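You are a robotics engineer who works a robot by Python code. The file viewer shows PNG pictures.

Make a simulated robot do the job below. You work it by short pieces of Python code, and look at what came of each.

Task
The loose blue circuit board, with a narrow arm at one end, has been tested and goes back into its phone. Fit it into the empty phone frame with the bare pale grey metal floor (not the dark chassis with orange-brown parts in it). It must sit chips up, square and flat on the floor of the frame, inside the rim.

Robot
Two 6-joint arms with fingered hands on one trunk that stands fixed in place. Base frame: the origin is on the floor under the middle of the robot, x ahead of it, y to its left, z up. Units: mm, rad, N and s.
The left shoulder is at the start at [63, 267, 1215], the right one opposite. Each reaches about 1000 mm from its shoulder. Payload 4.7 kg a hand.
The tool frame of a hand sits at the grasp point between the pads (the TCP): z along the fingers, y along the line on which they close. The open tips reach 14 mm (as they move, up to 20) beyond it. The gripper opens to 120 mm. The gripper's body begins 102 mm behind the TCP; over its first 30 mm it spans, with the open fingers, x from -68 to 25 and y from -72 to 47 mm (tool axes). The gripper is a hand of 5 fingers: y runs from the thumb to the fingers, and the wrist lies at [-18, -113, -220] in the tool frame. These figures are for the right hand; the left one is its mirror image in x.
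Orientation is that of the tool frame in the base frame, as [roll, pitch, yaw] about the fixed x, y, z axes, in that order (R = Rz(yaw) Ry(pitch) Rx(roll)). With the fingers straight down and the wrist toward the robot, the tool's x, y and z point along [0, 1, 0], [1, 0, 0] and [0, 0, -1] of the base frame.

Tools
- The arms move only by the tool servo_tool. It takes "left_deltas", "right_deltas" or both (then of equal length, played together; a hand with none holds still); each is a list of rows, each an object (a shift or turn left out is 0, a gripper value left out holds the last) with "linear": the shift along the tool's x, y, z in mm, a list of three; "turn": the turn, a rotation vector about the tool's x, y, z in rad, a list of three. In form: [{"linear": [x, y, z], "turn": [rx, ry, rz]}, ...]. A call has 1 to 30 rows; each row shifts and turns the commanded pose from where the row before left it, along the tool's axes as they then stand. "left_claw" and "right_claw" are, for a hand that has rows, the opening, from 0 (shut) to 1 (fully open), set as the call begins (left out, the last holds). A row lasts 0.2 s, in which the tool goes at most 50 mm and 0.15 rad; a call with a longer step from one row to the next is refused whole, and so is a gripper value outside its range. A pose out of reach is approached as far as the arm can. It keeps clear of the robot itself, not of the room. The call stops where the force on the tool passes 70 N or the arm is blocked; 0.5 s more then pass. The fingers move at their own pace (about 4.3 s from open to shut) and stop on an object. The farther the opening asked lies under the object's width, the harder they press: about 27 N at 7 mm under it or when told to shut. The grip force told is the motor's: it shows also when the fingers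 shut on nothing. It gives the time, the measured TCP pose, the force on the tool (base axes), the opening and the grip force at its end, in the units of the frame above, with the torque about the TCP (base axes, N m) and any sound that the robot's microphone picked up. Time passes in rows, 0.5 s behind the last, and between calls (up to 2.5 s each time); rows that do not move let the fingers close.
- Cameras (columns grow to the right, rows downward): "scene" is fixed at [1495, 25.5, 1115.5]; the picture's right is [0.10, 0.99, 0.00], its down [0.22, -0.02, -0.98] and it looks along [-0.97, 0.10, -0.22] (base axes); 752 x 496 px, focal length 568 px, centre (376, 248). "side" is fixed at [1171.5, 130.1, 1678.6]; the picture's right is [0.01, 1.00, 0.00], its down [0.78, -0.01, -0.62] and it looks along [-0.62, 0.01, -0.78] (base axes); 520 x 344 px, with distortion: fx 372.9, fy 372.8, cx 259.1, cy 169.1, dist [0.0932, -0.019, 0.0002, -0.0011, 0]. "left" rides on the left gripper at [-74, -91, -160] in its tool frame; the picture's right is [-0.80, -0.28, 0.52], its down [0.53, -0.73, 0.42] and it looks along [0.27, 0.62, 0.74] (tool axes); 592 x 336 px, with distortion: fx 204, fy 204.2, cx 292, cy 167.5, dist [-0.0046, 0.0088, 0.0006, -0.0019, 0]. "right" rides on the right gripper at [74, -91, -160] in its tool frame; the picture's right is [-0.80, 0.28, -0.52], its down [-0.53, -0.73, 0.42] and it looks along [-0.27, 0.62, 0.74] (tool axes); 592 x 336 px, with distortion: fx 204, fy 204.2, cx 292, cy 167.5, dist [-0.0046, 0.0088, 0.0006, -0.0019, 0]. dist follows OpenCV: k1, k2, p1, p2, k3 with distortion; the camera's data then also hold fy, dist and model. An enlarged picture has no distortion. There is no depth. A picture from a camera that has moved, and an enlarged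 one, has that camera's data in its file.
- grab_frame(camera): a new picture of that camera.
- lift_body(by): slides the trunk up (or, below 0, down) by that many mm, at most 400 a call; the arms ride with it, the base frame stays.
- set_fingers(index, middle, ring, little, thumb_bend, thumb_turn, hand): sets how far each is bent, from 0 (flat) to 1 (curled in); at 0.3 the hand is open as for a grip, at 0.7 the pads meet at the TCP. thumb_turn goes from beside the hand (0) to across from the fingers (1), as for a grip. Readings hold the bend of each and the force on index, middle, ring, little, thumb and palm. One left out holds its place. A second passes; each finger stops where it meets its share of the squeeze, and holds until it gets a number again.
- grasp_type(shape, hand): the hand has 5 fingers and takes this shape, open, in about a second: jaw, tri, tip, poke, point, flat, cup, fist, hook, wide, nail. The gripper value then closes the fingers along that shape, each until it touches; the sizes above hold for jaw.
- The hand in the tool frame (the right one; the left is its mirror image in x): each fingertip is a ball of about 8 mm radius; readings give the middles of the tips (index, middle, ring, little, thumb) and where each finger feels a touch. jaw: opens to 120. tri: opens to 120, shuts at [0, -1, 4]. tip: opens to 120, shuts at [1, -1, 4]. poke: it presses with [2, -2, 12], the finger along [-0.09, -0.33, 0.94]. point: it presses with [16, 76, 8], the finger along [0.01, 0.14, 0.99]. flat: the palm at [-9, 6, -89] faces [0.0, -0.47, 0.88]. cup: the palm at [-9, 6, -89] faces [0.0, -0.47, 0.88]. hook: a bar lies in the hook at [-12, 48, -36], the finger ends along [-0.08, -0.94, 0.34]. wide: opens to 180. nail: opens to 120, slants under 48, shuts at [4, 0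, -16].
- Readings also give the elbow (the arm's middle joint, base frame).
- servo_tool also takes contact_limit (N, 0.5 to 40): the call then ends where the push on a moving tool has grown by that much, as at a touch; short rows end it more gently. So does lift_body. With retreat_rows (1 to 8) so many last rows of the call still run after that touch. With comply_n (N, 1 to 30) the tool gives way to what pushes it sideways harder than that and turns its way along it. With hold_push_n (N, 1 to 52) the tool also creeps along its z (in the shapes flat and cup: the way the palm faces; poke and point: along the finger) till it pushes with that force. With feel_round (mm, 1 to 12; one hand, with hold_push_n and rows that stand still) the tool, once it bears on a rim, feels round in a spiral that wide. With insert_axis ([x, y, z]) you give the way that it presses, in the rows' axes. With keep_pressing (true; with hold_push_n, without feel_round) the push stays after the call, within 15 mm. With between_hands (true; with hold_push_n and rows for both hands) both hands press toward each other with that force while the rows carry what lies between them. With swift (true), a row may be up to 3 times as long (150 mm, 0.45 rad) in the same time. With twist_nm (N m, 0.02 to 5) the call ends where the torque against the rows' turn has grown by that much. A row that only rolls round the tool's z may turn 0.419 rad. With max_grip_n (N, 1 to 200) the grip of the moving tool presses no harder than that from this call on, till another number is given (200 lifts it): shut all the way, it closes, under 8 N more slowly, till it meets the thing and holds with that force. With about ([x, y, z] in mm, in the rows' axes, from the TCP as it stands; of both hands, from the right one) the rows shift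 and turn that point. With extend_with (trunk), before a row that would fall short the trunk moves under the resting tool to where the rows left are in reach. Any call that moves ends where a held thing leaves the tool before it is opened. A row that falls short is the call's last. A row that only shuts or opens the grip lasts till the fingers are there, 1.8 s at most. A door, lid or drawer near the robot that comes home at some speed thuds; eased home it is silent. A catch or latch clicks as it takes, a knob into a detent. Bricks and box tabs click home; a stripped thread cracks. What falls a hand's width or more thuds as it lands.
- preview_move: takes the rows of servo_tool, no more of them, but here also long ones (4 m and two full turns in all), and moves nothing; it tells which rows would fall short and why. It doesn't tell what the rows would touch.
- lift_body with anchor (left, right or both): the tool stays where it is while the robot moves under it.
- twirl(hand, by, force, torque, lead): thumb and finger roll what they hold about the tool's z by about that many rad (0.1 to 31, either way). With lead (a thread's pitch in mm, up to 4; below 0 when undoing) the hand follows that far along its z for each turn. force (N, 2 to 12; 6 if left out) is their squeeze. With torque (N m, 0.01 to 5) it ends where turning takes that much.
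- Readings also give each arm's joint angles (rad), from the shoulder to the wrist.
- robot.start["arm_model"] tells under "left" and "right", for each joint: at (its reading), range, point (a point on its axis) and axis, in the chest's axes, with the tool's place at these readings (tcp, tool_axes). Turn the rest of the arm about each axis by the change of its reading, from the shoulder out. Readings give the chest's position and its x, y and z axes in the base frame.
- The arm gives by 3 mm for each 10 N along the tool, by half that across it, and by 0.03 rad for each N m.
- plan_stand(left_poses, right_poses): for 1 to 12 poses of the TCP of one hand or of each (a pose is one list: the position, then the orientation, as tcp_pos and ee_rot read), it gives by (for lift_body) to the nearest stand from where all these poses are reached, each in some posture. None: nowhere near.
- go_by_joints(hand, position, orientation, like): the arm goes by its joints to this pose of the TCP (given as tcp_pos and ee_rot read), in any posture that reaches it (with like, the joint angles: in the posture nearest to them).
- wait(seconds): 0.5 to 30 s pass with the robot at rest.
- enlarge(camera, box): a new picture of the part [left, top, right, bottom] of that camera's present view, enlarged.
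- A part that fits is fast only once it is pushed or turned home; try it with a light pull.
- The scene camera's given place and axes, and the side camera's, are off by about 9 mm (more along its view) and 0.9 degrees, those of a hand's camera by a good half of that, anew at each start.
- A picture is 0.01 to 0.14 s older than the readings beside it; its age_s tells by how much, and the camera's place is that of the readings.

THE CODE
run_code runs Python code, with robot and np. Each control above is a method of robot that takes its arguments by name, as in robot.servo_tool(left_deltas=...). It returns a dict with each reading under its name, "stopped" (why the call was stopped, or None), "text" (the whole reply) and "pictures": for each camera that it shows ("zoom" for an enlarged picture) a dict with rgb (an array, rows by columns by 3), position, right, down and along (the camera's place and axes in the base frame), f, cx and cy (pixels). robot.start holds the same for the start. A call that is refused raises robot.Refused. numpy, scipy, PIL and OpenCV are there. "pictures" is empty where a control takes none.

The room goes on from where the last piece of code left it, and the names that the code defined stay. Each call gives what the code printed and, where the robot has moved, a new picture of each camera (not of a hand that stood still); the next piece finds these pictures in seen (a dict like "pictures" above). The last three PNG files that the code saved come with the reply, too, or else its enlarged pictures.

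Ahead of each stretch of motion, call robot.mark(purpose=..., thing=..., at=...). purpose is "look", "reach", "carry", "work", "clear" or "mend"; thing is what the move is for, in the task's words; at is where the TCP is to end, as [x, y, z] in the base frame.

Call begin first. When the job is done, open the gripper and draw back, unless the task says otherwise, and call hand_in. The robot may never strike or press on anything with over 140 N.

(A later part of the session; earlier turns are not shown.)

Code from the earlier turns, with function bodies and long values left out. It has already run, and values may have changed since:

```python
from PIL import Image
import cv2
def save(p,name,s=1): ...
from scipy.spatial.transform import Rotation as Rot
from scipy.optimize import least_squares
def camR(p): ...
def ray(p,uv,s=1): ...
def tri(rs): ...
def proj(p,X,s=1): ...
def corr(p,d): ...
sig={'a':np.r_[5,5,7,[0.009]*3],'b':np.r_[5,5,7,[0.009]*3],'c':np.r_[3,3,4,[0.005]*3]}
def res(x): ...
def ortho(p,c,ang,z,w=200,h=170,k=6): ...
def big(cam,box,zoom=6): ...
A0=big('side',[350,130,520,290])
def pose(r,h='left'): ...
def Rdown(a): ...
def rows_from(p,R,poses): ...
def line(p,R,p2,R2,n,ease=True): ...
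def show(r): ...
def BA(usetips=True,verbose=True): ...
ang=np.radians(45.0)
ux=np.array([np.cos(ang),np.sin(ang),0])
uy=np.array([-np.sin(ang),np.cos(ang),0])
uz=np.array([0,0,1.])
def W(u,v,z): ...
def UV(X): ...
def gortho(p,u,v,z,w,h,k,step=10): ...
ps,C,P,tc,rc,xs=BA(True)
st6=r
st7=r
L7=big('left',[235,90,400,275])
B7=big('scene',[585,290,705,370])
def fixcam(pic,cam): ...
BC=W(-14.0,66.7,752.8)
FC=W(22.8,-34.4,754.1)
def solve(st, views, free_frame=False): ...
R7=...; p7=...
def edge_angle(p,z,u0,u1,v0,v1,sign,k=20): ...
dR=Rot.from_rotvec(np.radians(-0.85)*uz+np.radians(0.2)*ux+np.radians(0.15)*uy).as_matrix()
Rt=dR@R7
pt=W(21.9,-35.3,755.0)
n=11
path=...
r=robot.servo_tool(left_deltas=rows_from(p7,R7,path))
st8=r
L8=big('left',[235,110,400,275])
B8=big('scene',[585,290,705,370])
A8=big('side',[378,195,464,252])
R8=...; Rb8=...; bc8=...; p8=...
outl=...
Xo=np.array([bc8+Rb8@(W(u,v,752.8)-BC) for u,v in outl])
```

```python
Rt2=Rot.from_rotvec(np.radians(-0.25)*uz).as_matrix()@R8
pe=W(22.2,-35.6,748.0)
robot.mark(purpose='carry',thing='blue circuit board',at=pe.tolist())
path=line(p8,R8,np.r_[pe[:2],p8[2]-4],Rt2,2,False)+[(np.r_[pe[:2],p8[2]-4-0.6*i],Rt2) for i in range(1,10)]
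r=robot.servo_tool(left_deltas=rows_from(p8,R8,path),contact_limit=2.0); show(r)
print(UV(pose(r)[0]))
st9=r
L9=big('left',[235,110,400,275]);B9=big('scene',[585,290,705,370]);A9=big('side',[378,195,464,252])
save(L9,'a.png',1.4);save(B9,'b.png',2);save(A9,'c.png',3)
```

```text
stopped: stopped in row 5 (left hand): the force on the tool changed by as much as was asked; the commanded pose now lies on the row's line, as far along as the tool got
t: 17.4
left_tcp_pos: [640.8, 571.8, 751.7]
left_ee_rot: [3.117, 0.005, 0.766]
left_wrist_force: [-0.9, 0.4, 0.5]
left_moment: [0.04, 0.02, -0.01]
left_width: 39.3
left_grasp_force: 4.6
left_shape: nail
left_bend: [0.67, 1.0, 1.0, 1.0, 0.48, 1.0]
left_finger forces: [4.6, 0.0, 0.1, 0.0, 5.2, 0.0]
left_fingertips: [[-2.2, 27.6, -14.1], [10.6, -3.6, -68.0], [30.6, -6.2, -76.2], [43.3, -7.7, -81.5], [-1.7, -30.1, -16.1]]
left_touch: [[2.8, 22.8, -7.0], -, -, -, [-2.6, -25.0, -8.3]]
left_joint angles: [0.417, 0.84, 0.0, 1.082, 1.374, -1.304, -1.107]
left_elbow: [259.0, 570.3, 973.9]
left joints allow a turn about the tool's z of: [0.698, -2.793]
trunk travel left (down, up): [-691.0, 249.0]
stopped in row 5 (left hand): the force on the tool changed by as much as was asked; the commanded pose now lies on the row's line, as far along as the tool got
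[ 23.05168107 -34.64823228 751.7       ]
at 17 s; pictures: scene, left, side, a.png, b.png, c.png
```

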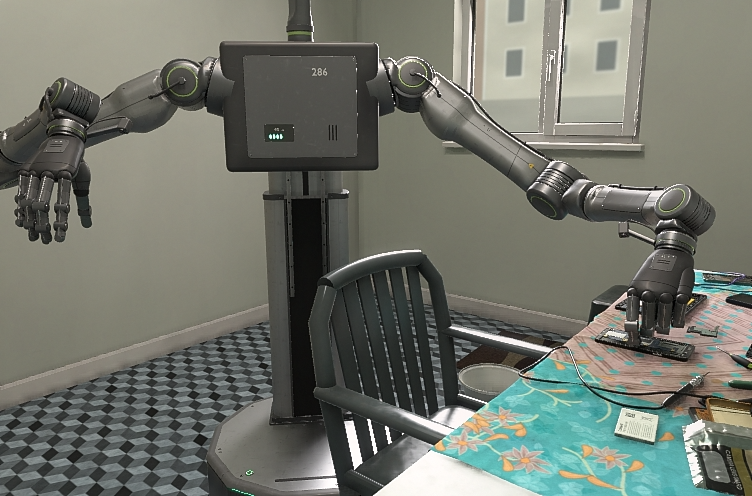

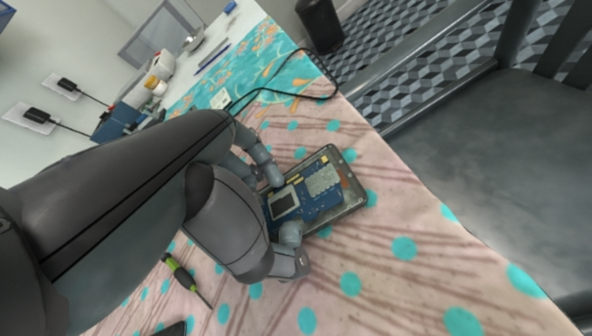

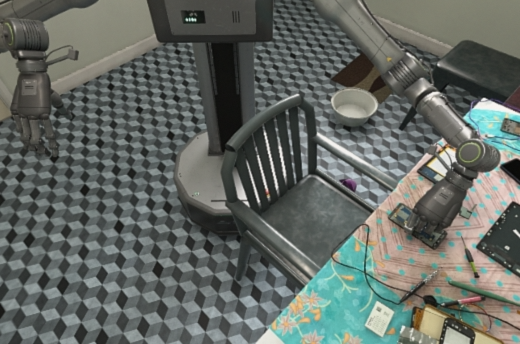

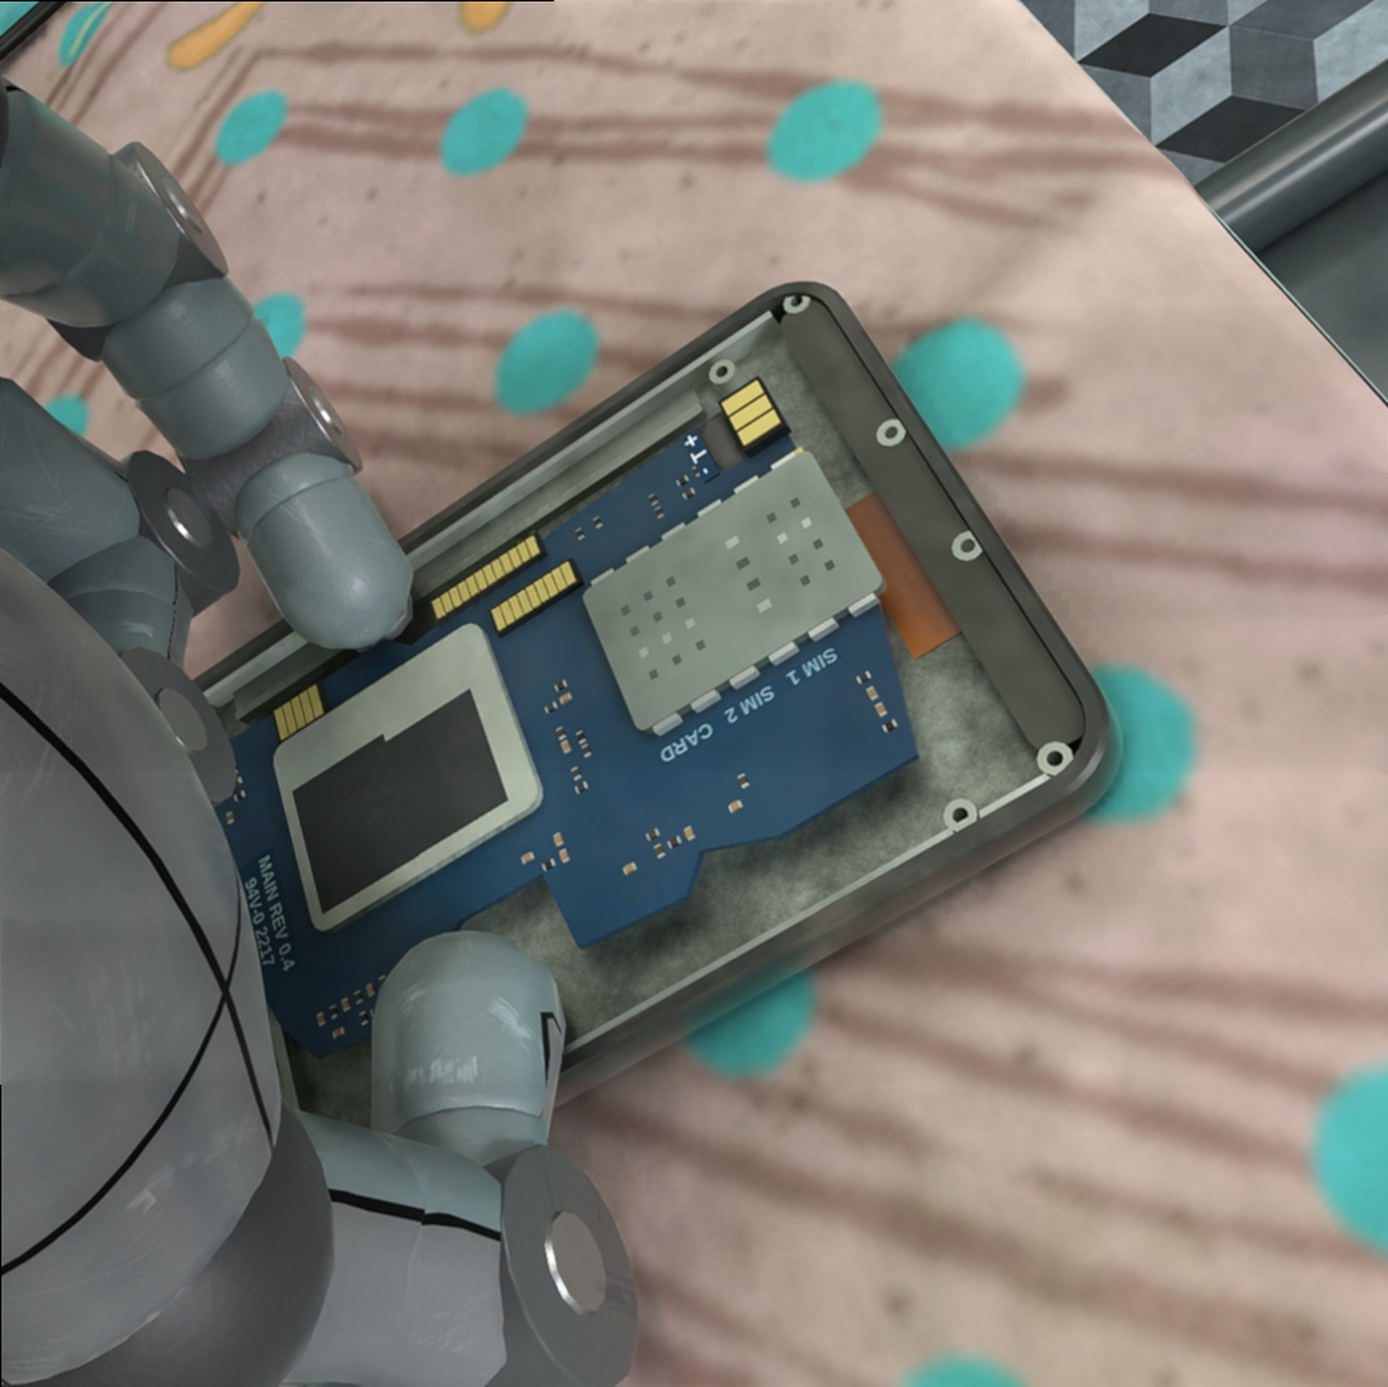

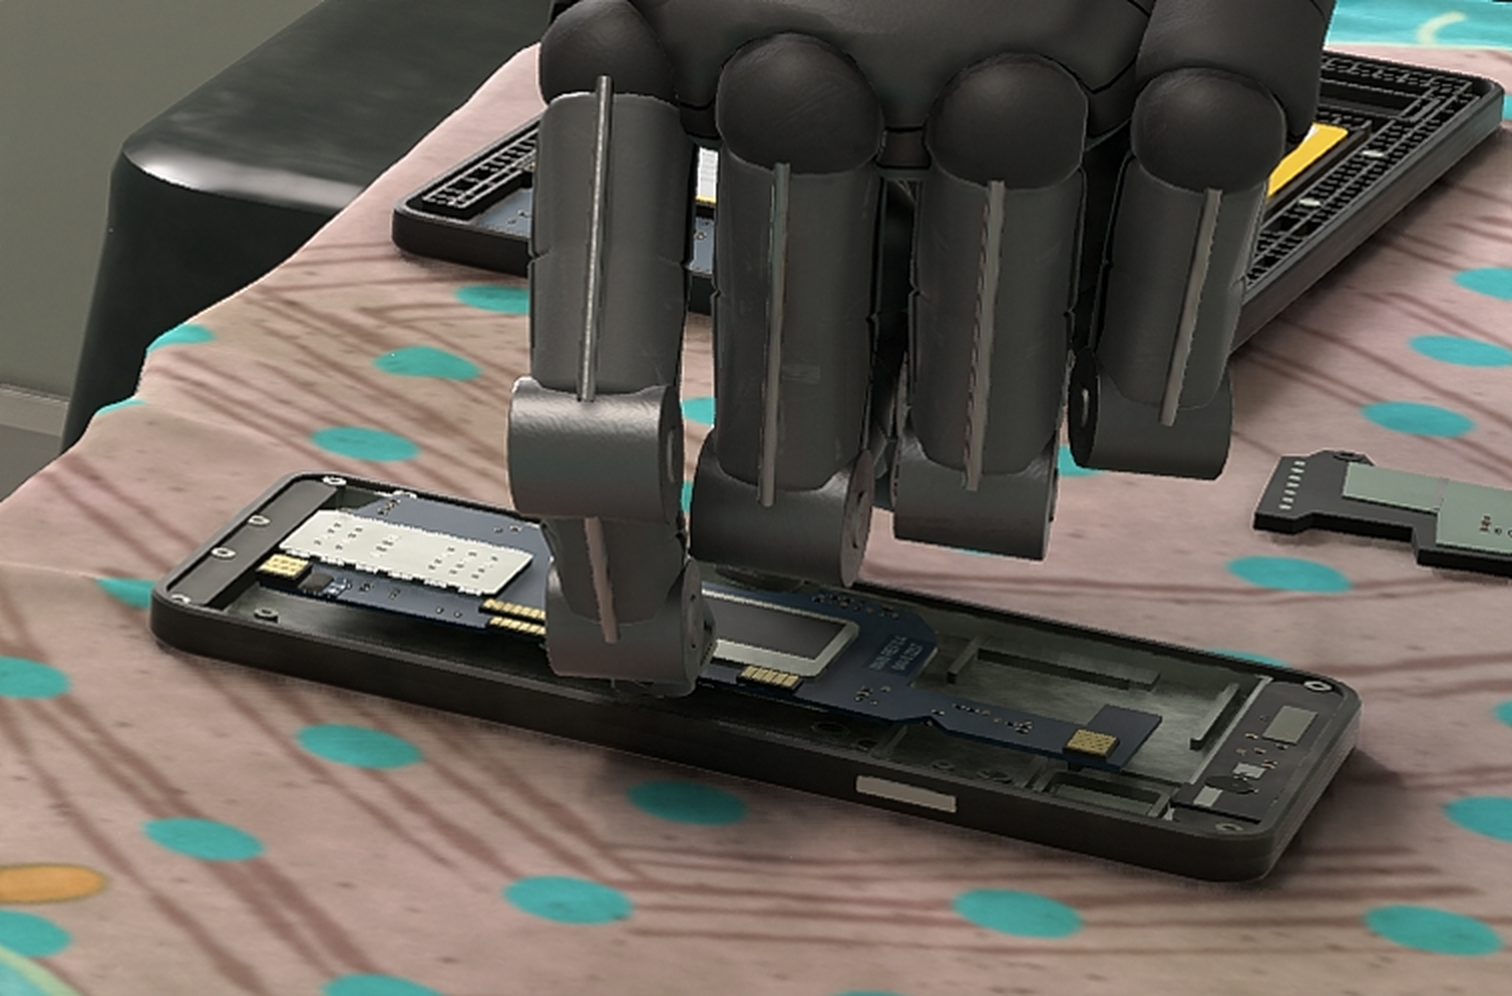

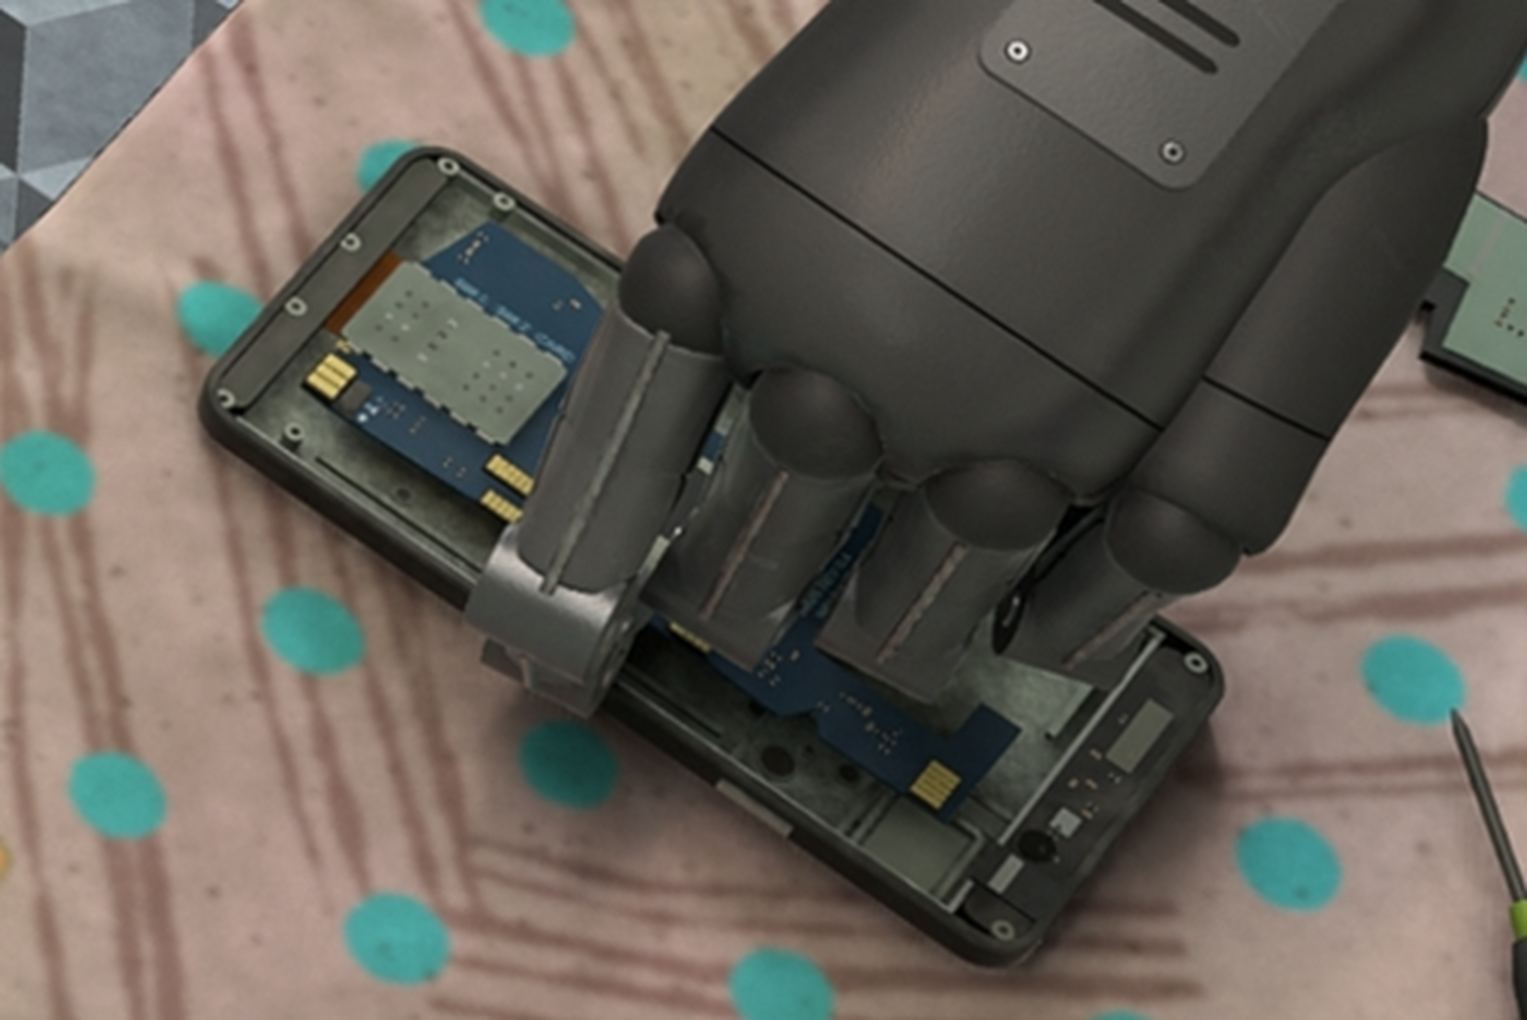

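```python
p9,R9,Rb9,bc9,cs=solve(st9,[(L9,1.4,'left',dict(S1=(1054,758),S2=(966,546),S3=(890,432),S4=(796,302),S7=(960,814),H3=(721,371),O1=(915,658),D3=(825,131),D1=(547,362),G2=(752,413),G3=(299,711),B1=(917,756),B3=(582,946),C1=(471,690),C2=(507,803),C3=(293,789))),
 (B9,2,'scene',dict(G1=(1092,740),G2=(284,565),G3=(770,676),S1=(334,481),S5=(1316,685),S6=(1227,828))),
 (A9,3,'side',dict(G1=(936,786),G2=(331,376),B1=(492,221),B2=(1020,730),S1=(448,165),S5=(1195,662),S6=(1002,930),P3=(1017,50),P4=(1172,151)))])
print(UV([p9+R9@np.array(t) for t in ([3.3,22.8,-6.9],[-4.3,-24.2,-7.8],[-3,28.4,-14.6],[-1.7,-30.1,-16.1])]).round(1))
Image.fromarray(B9['rgb'][250:420,220:460]).resize((1440,1020),Image.LANCZOS).point(lambda x:min(255,int(255*(x/160)**0.7))).save('b.png')
```

```text
tcp [ 22.6 -34.8 751.5] board centre [ 22.3 -33.2 759.6] rot deg about u,v,z [ 0.05 -0.03 -0.54] frame shift [ 0. -0. -0.] res 2.6
[[ 25.5 -57.5 758.9]
 [ 18.9 -10.3 758.7]
 [ 19.1 -62.7 766.8]
 [ 21.6  -4.3 766.9]]
at 17 s; pictures: b.png
```

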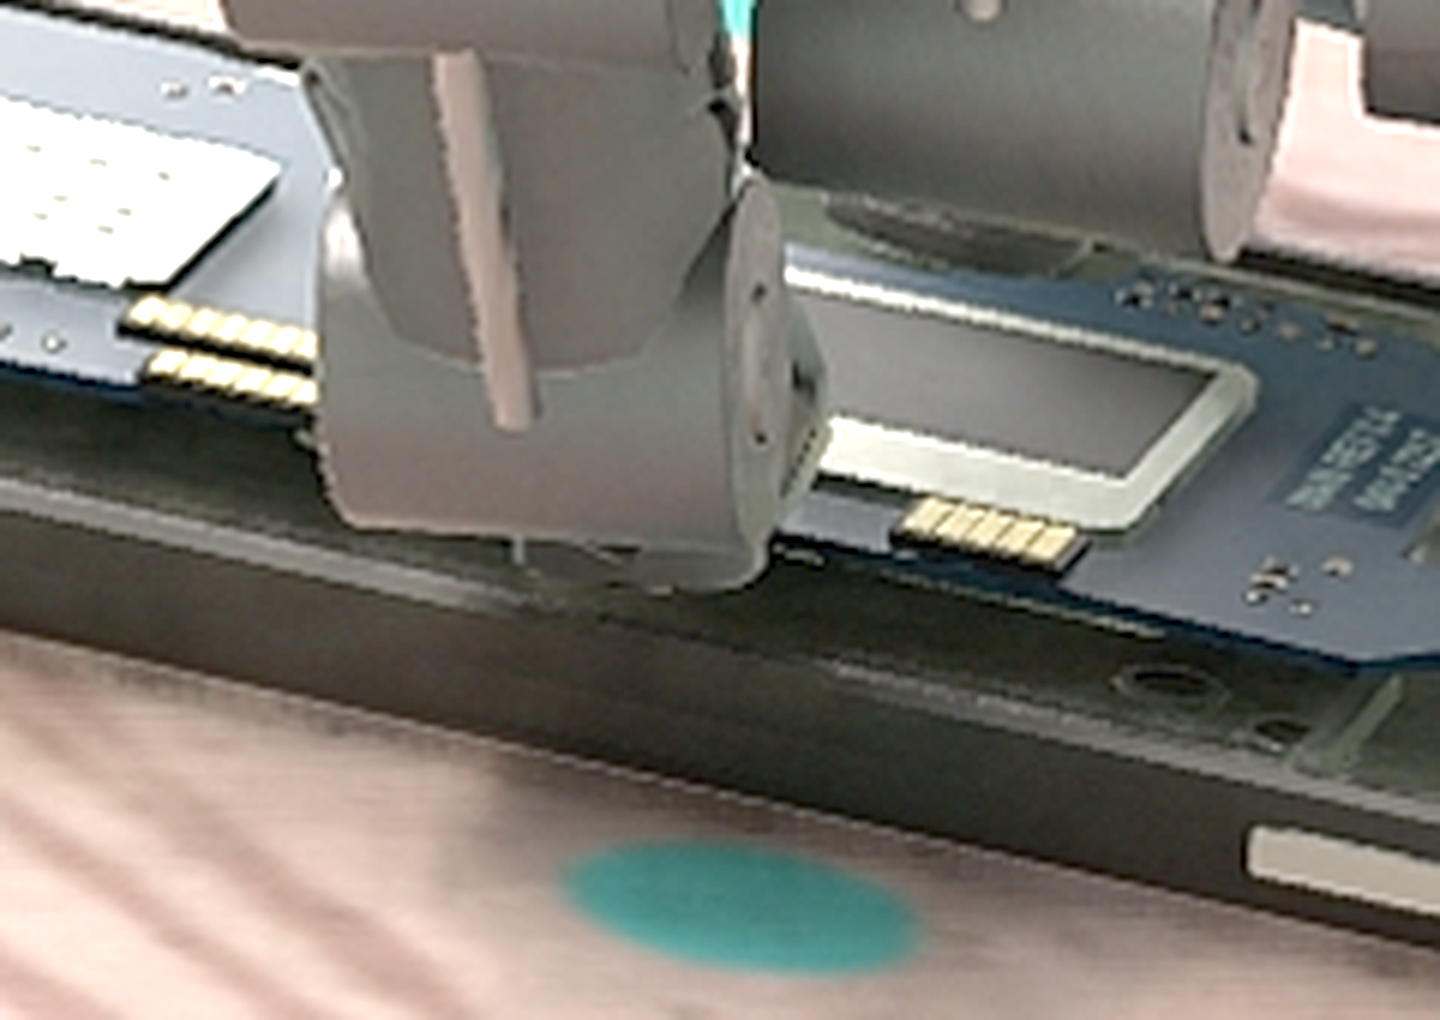

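```python
robot.mark(purpose='clear',thing='blue circuit board',at=(p9+[0,0,0.4]).tolist())
r=robot.servo_tool(left_deltas=[{'linear':[0,0,-0.2]}]*2+[{}]*2,left_claw=0.39); show(r)
print(UV(pose(r)[0]))
st10=r
L10=big('left',[235,110,400,275]);B10=big('scene',[585,290,705,370]);A10=big('side',[378,195,464,252])
save(L10,'a.png',1.4);save(B10,'b.png',2);save(A10,'c.png',3)
```

```text
stopped: None
t: 18.9
left_tcp_pos: [641.0, 569.5, 751.0]
left_ee_rot: [3.117, 0.005, 0.766]
left_wrist_force: [-0.5, -1.1, 1.9]
left_mean force: [-0.52, -0.25, 1.61]
left_moment: [0.01, 0.0, 0.02]
left_width: 48.6
left_grasp_force: 0.0
left_shape: nail
left_bend: [0.63, 1.0, 1.0, 1.0, 0.41, 1.0]
left_finger forces: [0.0, 0.0, 0.1, 0.0, 1.3, 0.0]
left_fingertips: [[-2.0, 32.7, -14.4], [10.6, -3.6, -68.0], [30.6, -6.2, -76.2], [43.3, -7.7, -81.5], [-2.0, -34.0, -15.8]]
left_touch: [-, -, -, -, [-2.4, -36.4, -7.1]]
left_joint angles: [0.419, 0.84, 0.0, 1.082, 1.372, -1.306, -1.103]
left_elbow: [256.0, 571.0, 975.1]
left joints allow a turn about the tool's z of: [0.698, -2.793]
trunk travel left (down, up): [-691.0, 249.0]
[ 21.56675683 -36.41599923 751.        ]
at 19 s; pictures: scene, left, side, a.png, b.png, c.png
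```

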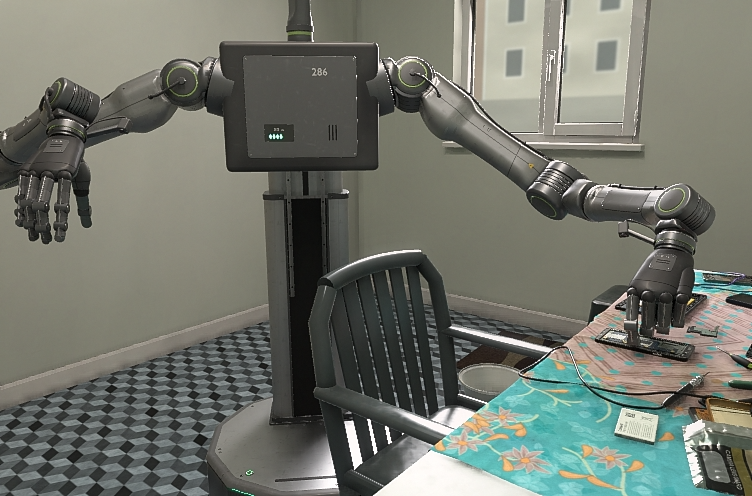

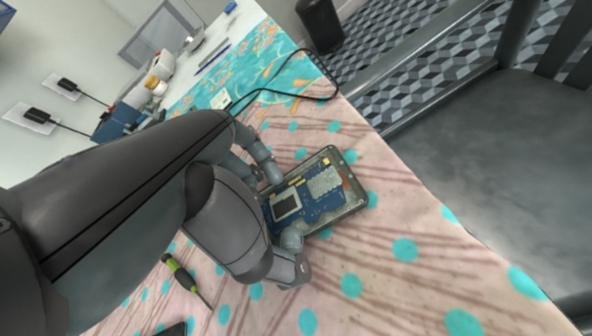

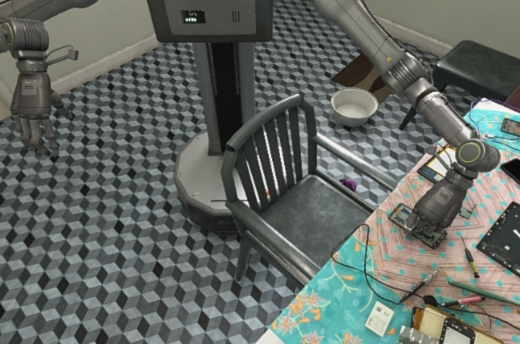

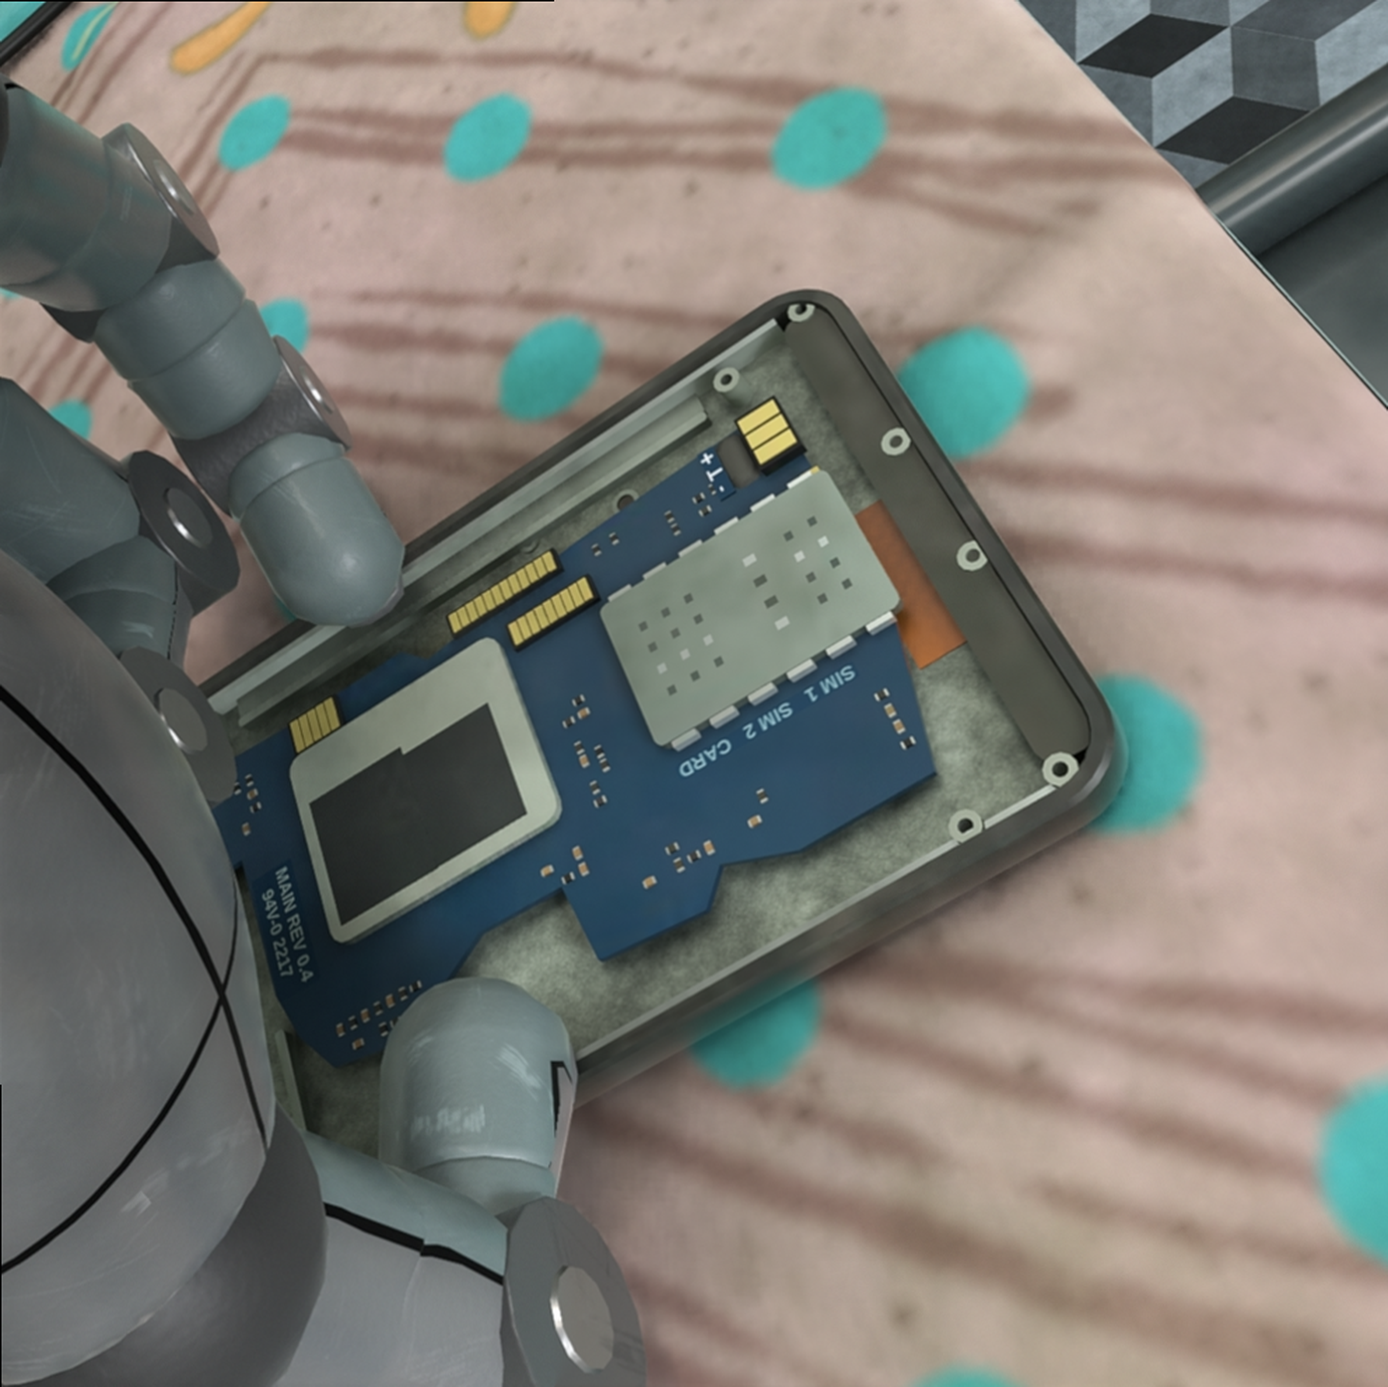

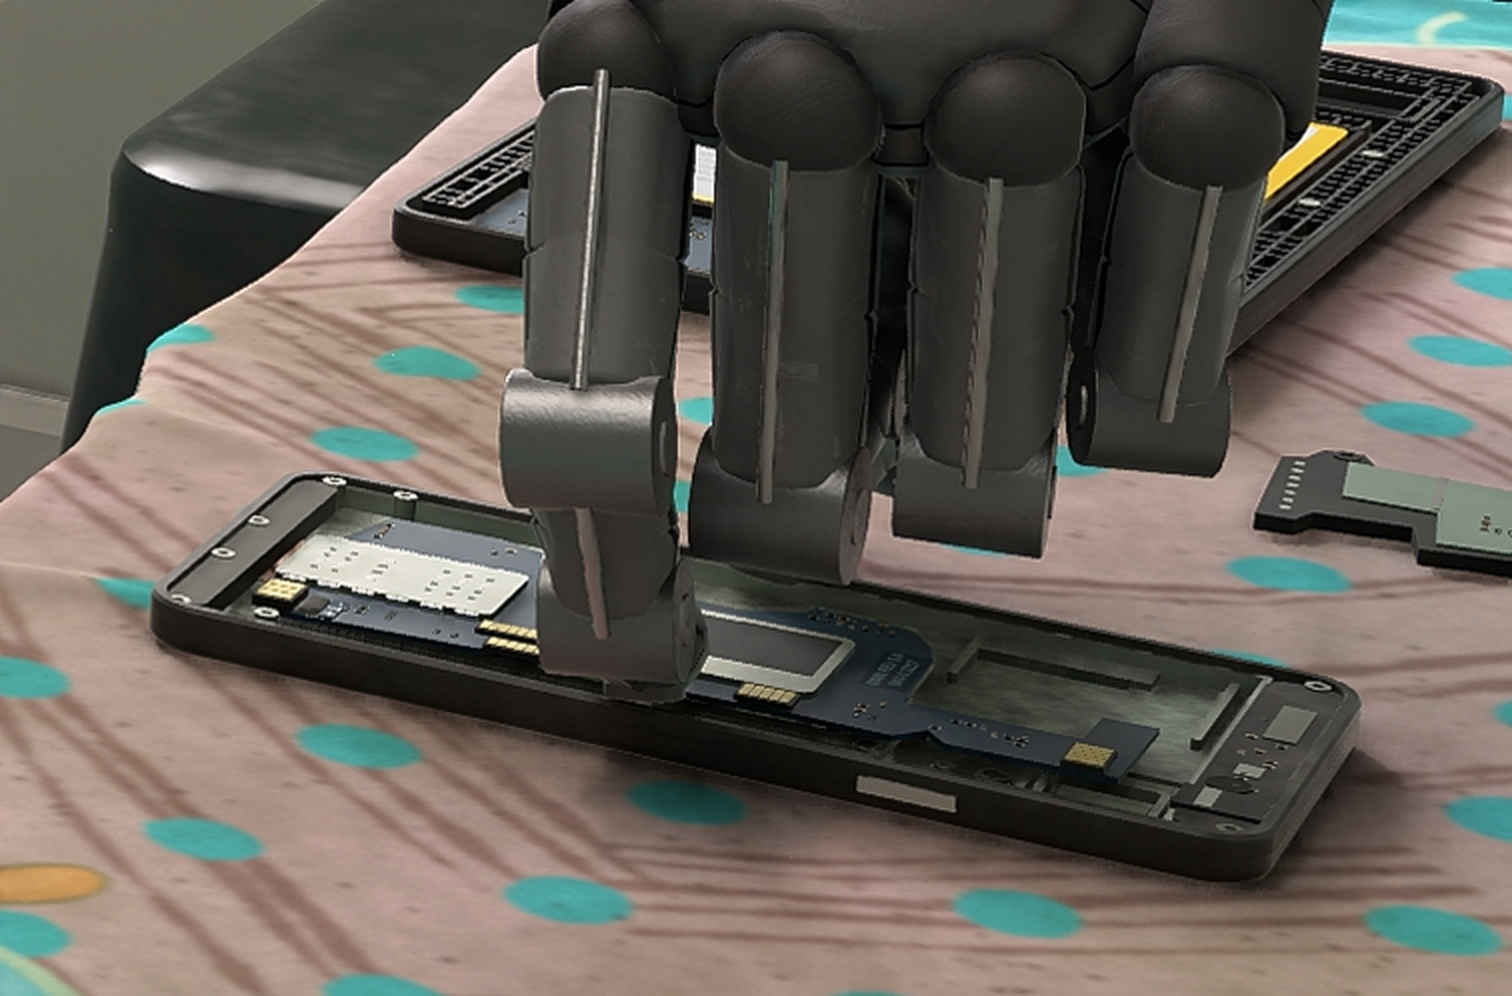

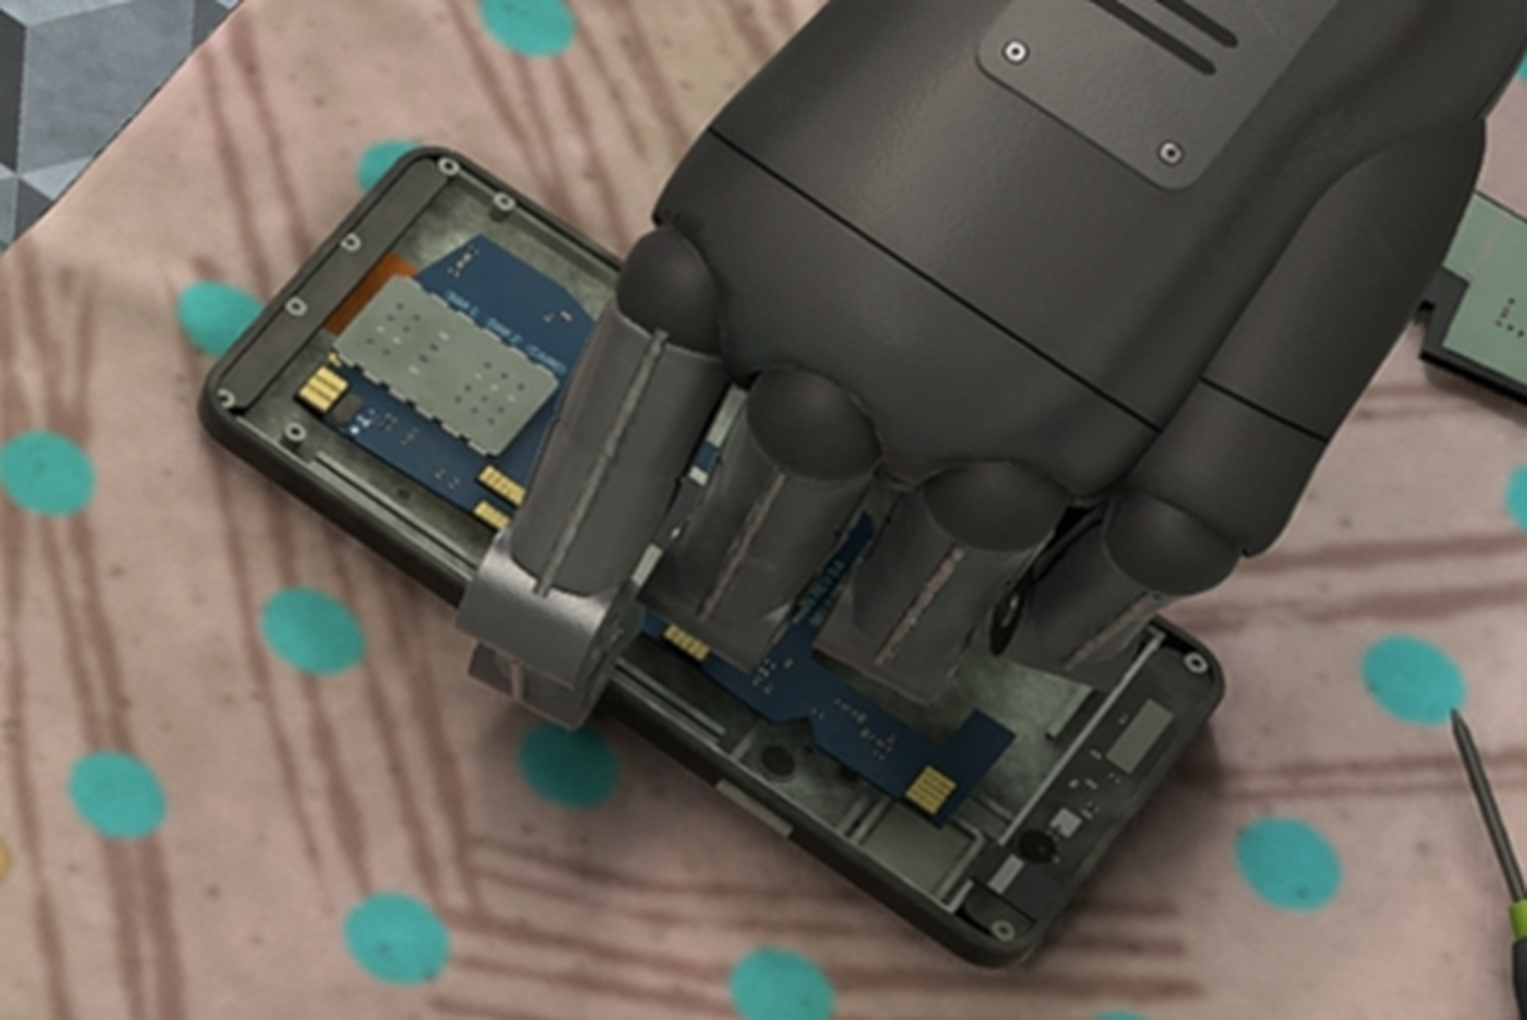

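```python
p10,R10,Rb10,bc10,cs=solve(st10,[(L10,1.4,'left',dict(S1=(1060,769),S2=(971,556),S3=(895,441),S4=(800,311),S7=(965,825),H3=(726,379),O1=(920,668),D3=(829,138),D1=(551,369),G2=(769,432),G3=(315,725),B1=(935,771),B3=(603,959),C1=(489,703),C2=(527,815),C3=(310,801))),
 (B10,2,'scene',dict(G1=(1089,753),G2=(281,587),G3=(766,692),S1=(334,481),S5=(1316,685),S6=(1227,828))),
 (A10,3,'side',dict(G1=(931,790),G2=(323,388),B1=(480,235),B2=(1014,734),S1=(448,165),S5=(1195,662),S6=(1002,930),P3=(1015,51),P4=(1170,152)))])
Xo=np.array([bc10+Rb10@(W(u,v,752.8)-BC) for u,v in outl]);print(UV(Xo).round(1))
```

```text
tcp [ 22.5 -35.7 752. ] board centre [ 22.1 -33.4 756.9] rot deg about u,v,z [-0.45 -0.83 -0.2 ] frame shift [ 0. -0. -0.] res 2.2
[[-34.3 -57.6 756.3]
 [-34.2 -26.9 756. ]
 [-29.7  -9.1 755.9]
 [  9.5  -9.5 756.5]
 [ 10.8 -18.8 756.6]
 [ 22.1 -18.8 756.8]
 [ 29.8 -12.  756.8]
 [ 43.4 -14.  757. ]
 [ 48.6 -25.2 757.2]
 [ 48.8 -43.7 757.3]
 [ 71.  -43.8 757.7]
 [ 71.  -34.  757.6]
 [ 78.3 -34.  757.7]
 [ 78.3 -56.5 757.9]
 [ 50.  -57.5 757.5]]
at 19 s; pictures: none, as the robot has not moved
```

```python
def ncc_height(pa,pb,u,v,w,h,zs_,k=8):
    out=[]
    for z in zs_:
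        a=ortho(pa,W(u,v,0),ang,z,w,h,k).astype(np.float32).mean(2);b=ortho(pb,W(u,v,0),ang,z,w,h,k).astype(np.float32).mean(2)
        a=cv2.GaussianBlur(a,(0,0),3)-cv2.GaussianBlur(a,(0,0),20);b=cv2.GaussianBlur(b,(0,0),3)-cv2.GaussianBlur(b,(0,0),20)
        out.append(np.corrcoef(a.ravel(),b.ravel())[0,1])
    i=int(np.argmax(out));return round(zs_[i],2),round(out[i],2)
zz=np.arange(749,758,0.1)
for nm,a in dict(floorL=(-15,-30,24,24),floorM=(25,-30,24,24),floorR=(65,-30,20,20),clothA=(-20,28,40,16),clothB=(50,25,40,20),clothC=(38,92,24,24),brdTop=(-40,85,30,8),brdArm=(22,50,16,8),brdText=(9,68,6,14)).items():
    print(nm,ncc_height(C['L0'],C['B1'],*a,zz),ncc_height(C['L0'],fixcam(A0,'side'),*a,zz),ncc_height(fixcam(A0,'side'),C['B1'],*a,zz))
ims=[]
for z in (755.3,755.9,756.5):
    ims.append(np.hstack([gortho(c,66,-53,z,44,32,12,5) for c in (C['L0'],C['A1'],C['B1'])]))
Image.fromarray(np.vstack(ims)).save('a.png')
g=lambda im:im.point(lambda x:min(255,int(255*(x/200)**0.7)))
a=Image.fromarray(B7['rgb'][330:430,390:640]).resize((1500,600),Image.LANCZOS);b=g(Image.fromarray(B10['rgb'][330:430,390:640]).resize((1500,600),Image.LANCZOS))
Image.fromarray(np.vstack([a,b])).save('b.png')
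```

```text
floorL (np.float64(754.0), np.float64(0.97)) (np.float64(753.9), np.float64(0.99)) (np.float64(754.0), np.float64(0.98))
floorM (np.float64(754.0), np.float64(0.98)) (np.float64(754.0), np.float64(1.0)) (np.float64(754.0), np.float64(0.99))
floorR (np.float64(754.1), np.float64(0.98)) (np.float64(754.1), np.float64(1.0)) (np.float64(754.0), np.float64(0.99))
clothA (np.float64(751.2), np.float64(0.69)) (np.float64(750.7), np.float64(1.0)) (np.float64(751.3), np.float64(0.75))
clothB (np.float64(751.0), np.float64(0.22)) (np.float64(750.9), np.float64(0.99)) (np.float64(751.1), np.float64(0.23))
clothC (np.float64(752.8), np.float64(0.18)) (np.float64(757.9), np.float64(0.03)) (np.float64(751.1), np.float64(0.96))
brdTop (np.float64(754.4), np.float64(0.22)) (np.float64(753.1), np.float64(0.82)) (np.float64(753.7), np.float64(0.22))
brdArm (np.float64(753.6), np.float64(0.38)) (np.float64(753.4), np.float64(0.94)) (np.float64(753.6), np.float64(0.45))
brdText (np.float64(753.2), np.float64(0.88)) (np.float64(753.2), np.float64(0.98)) (np.float64(753.3), np.float64(0.92))
at 19 s; pictures: a.png, b.png
```

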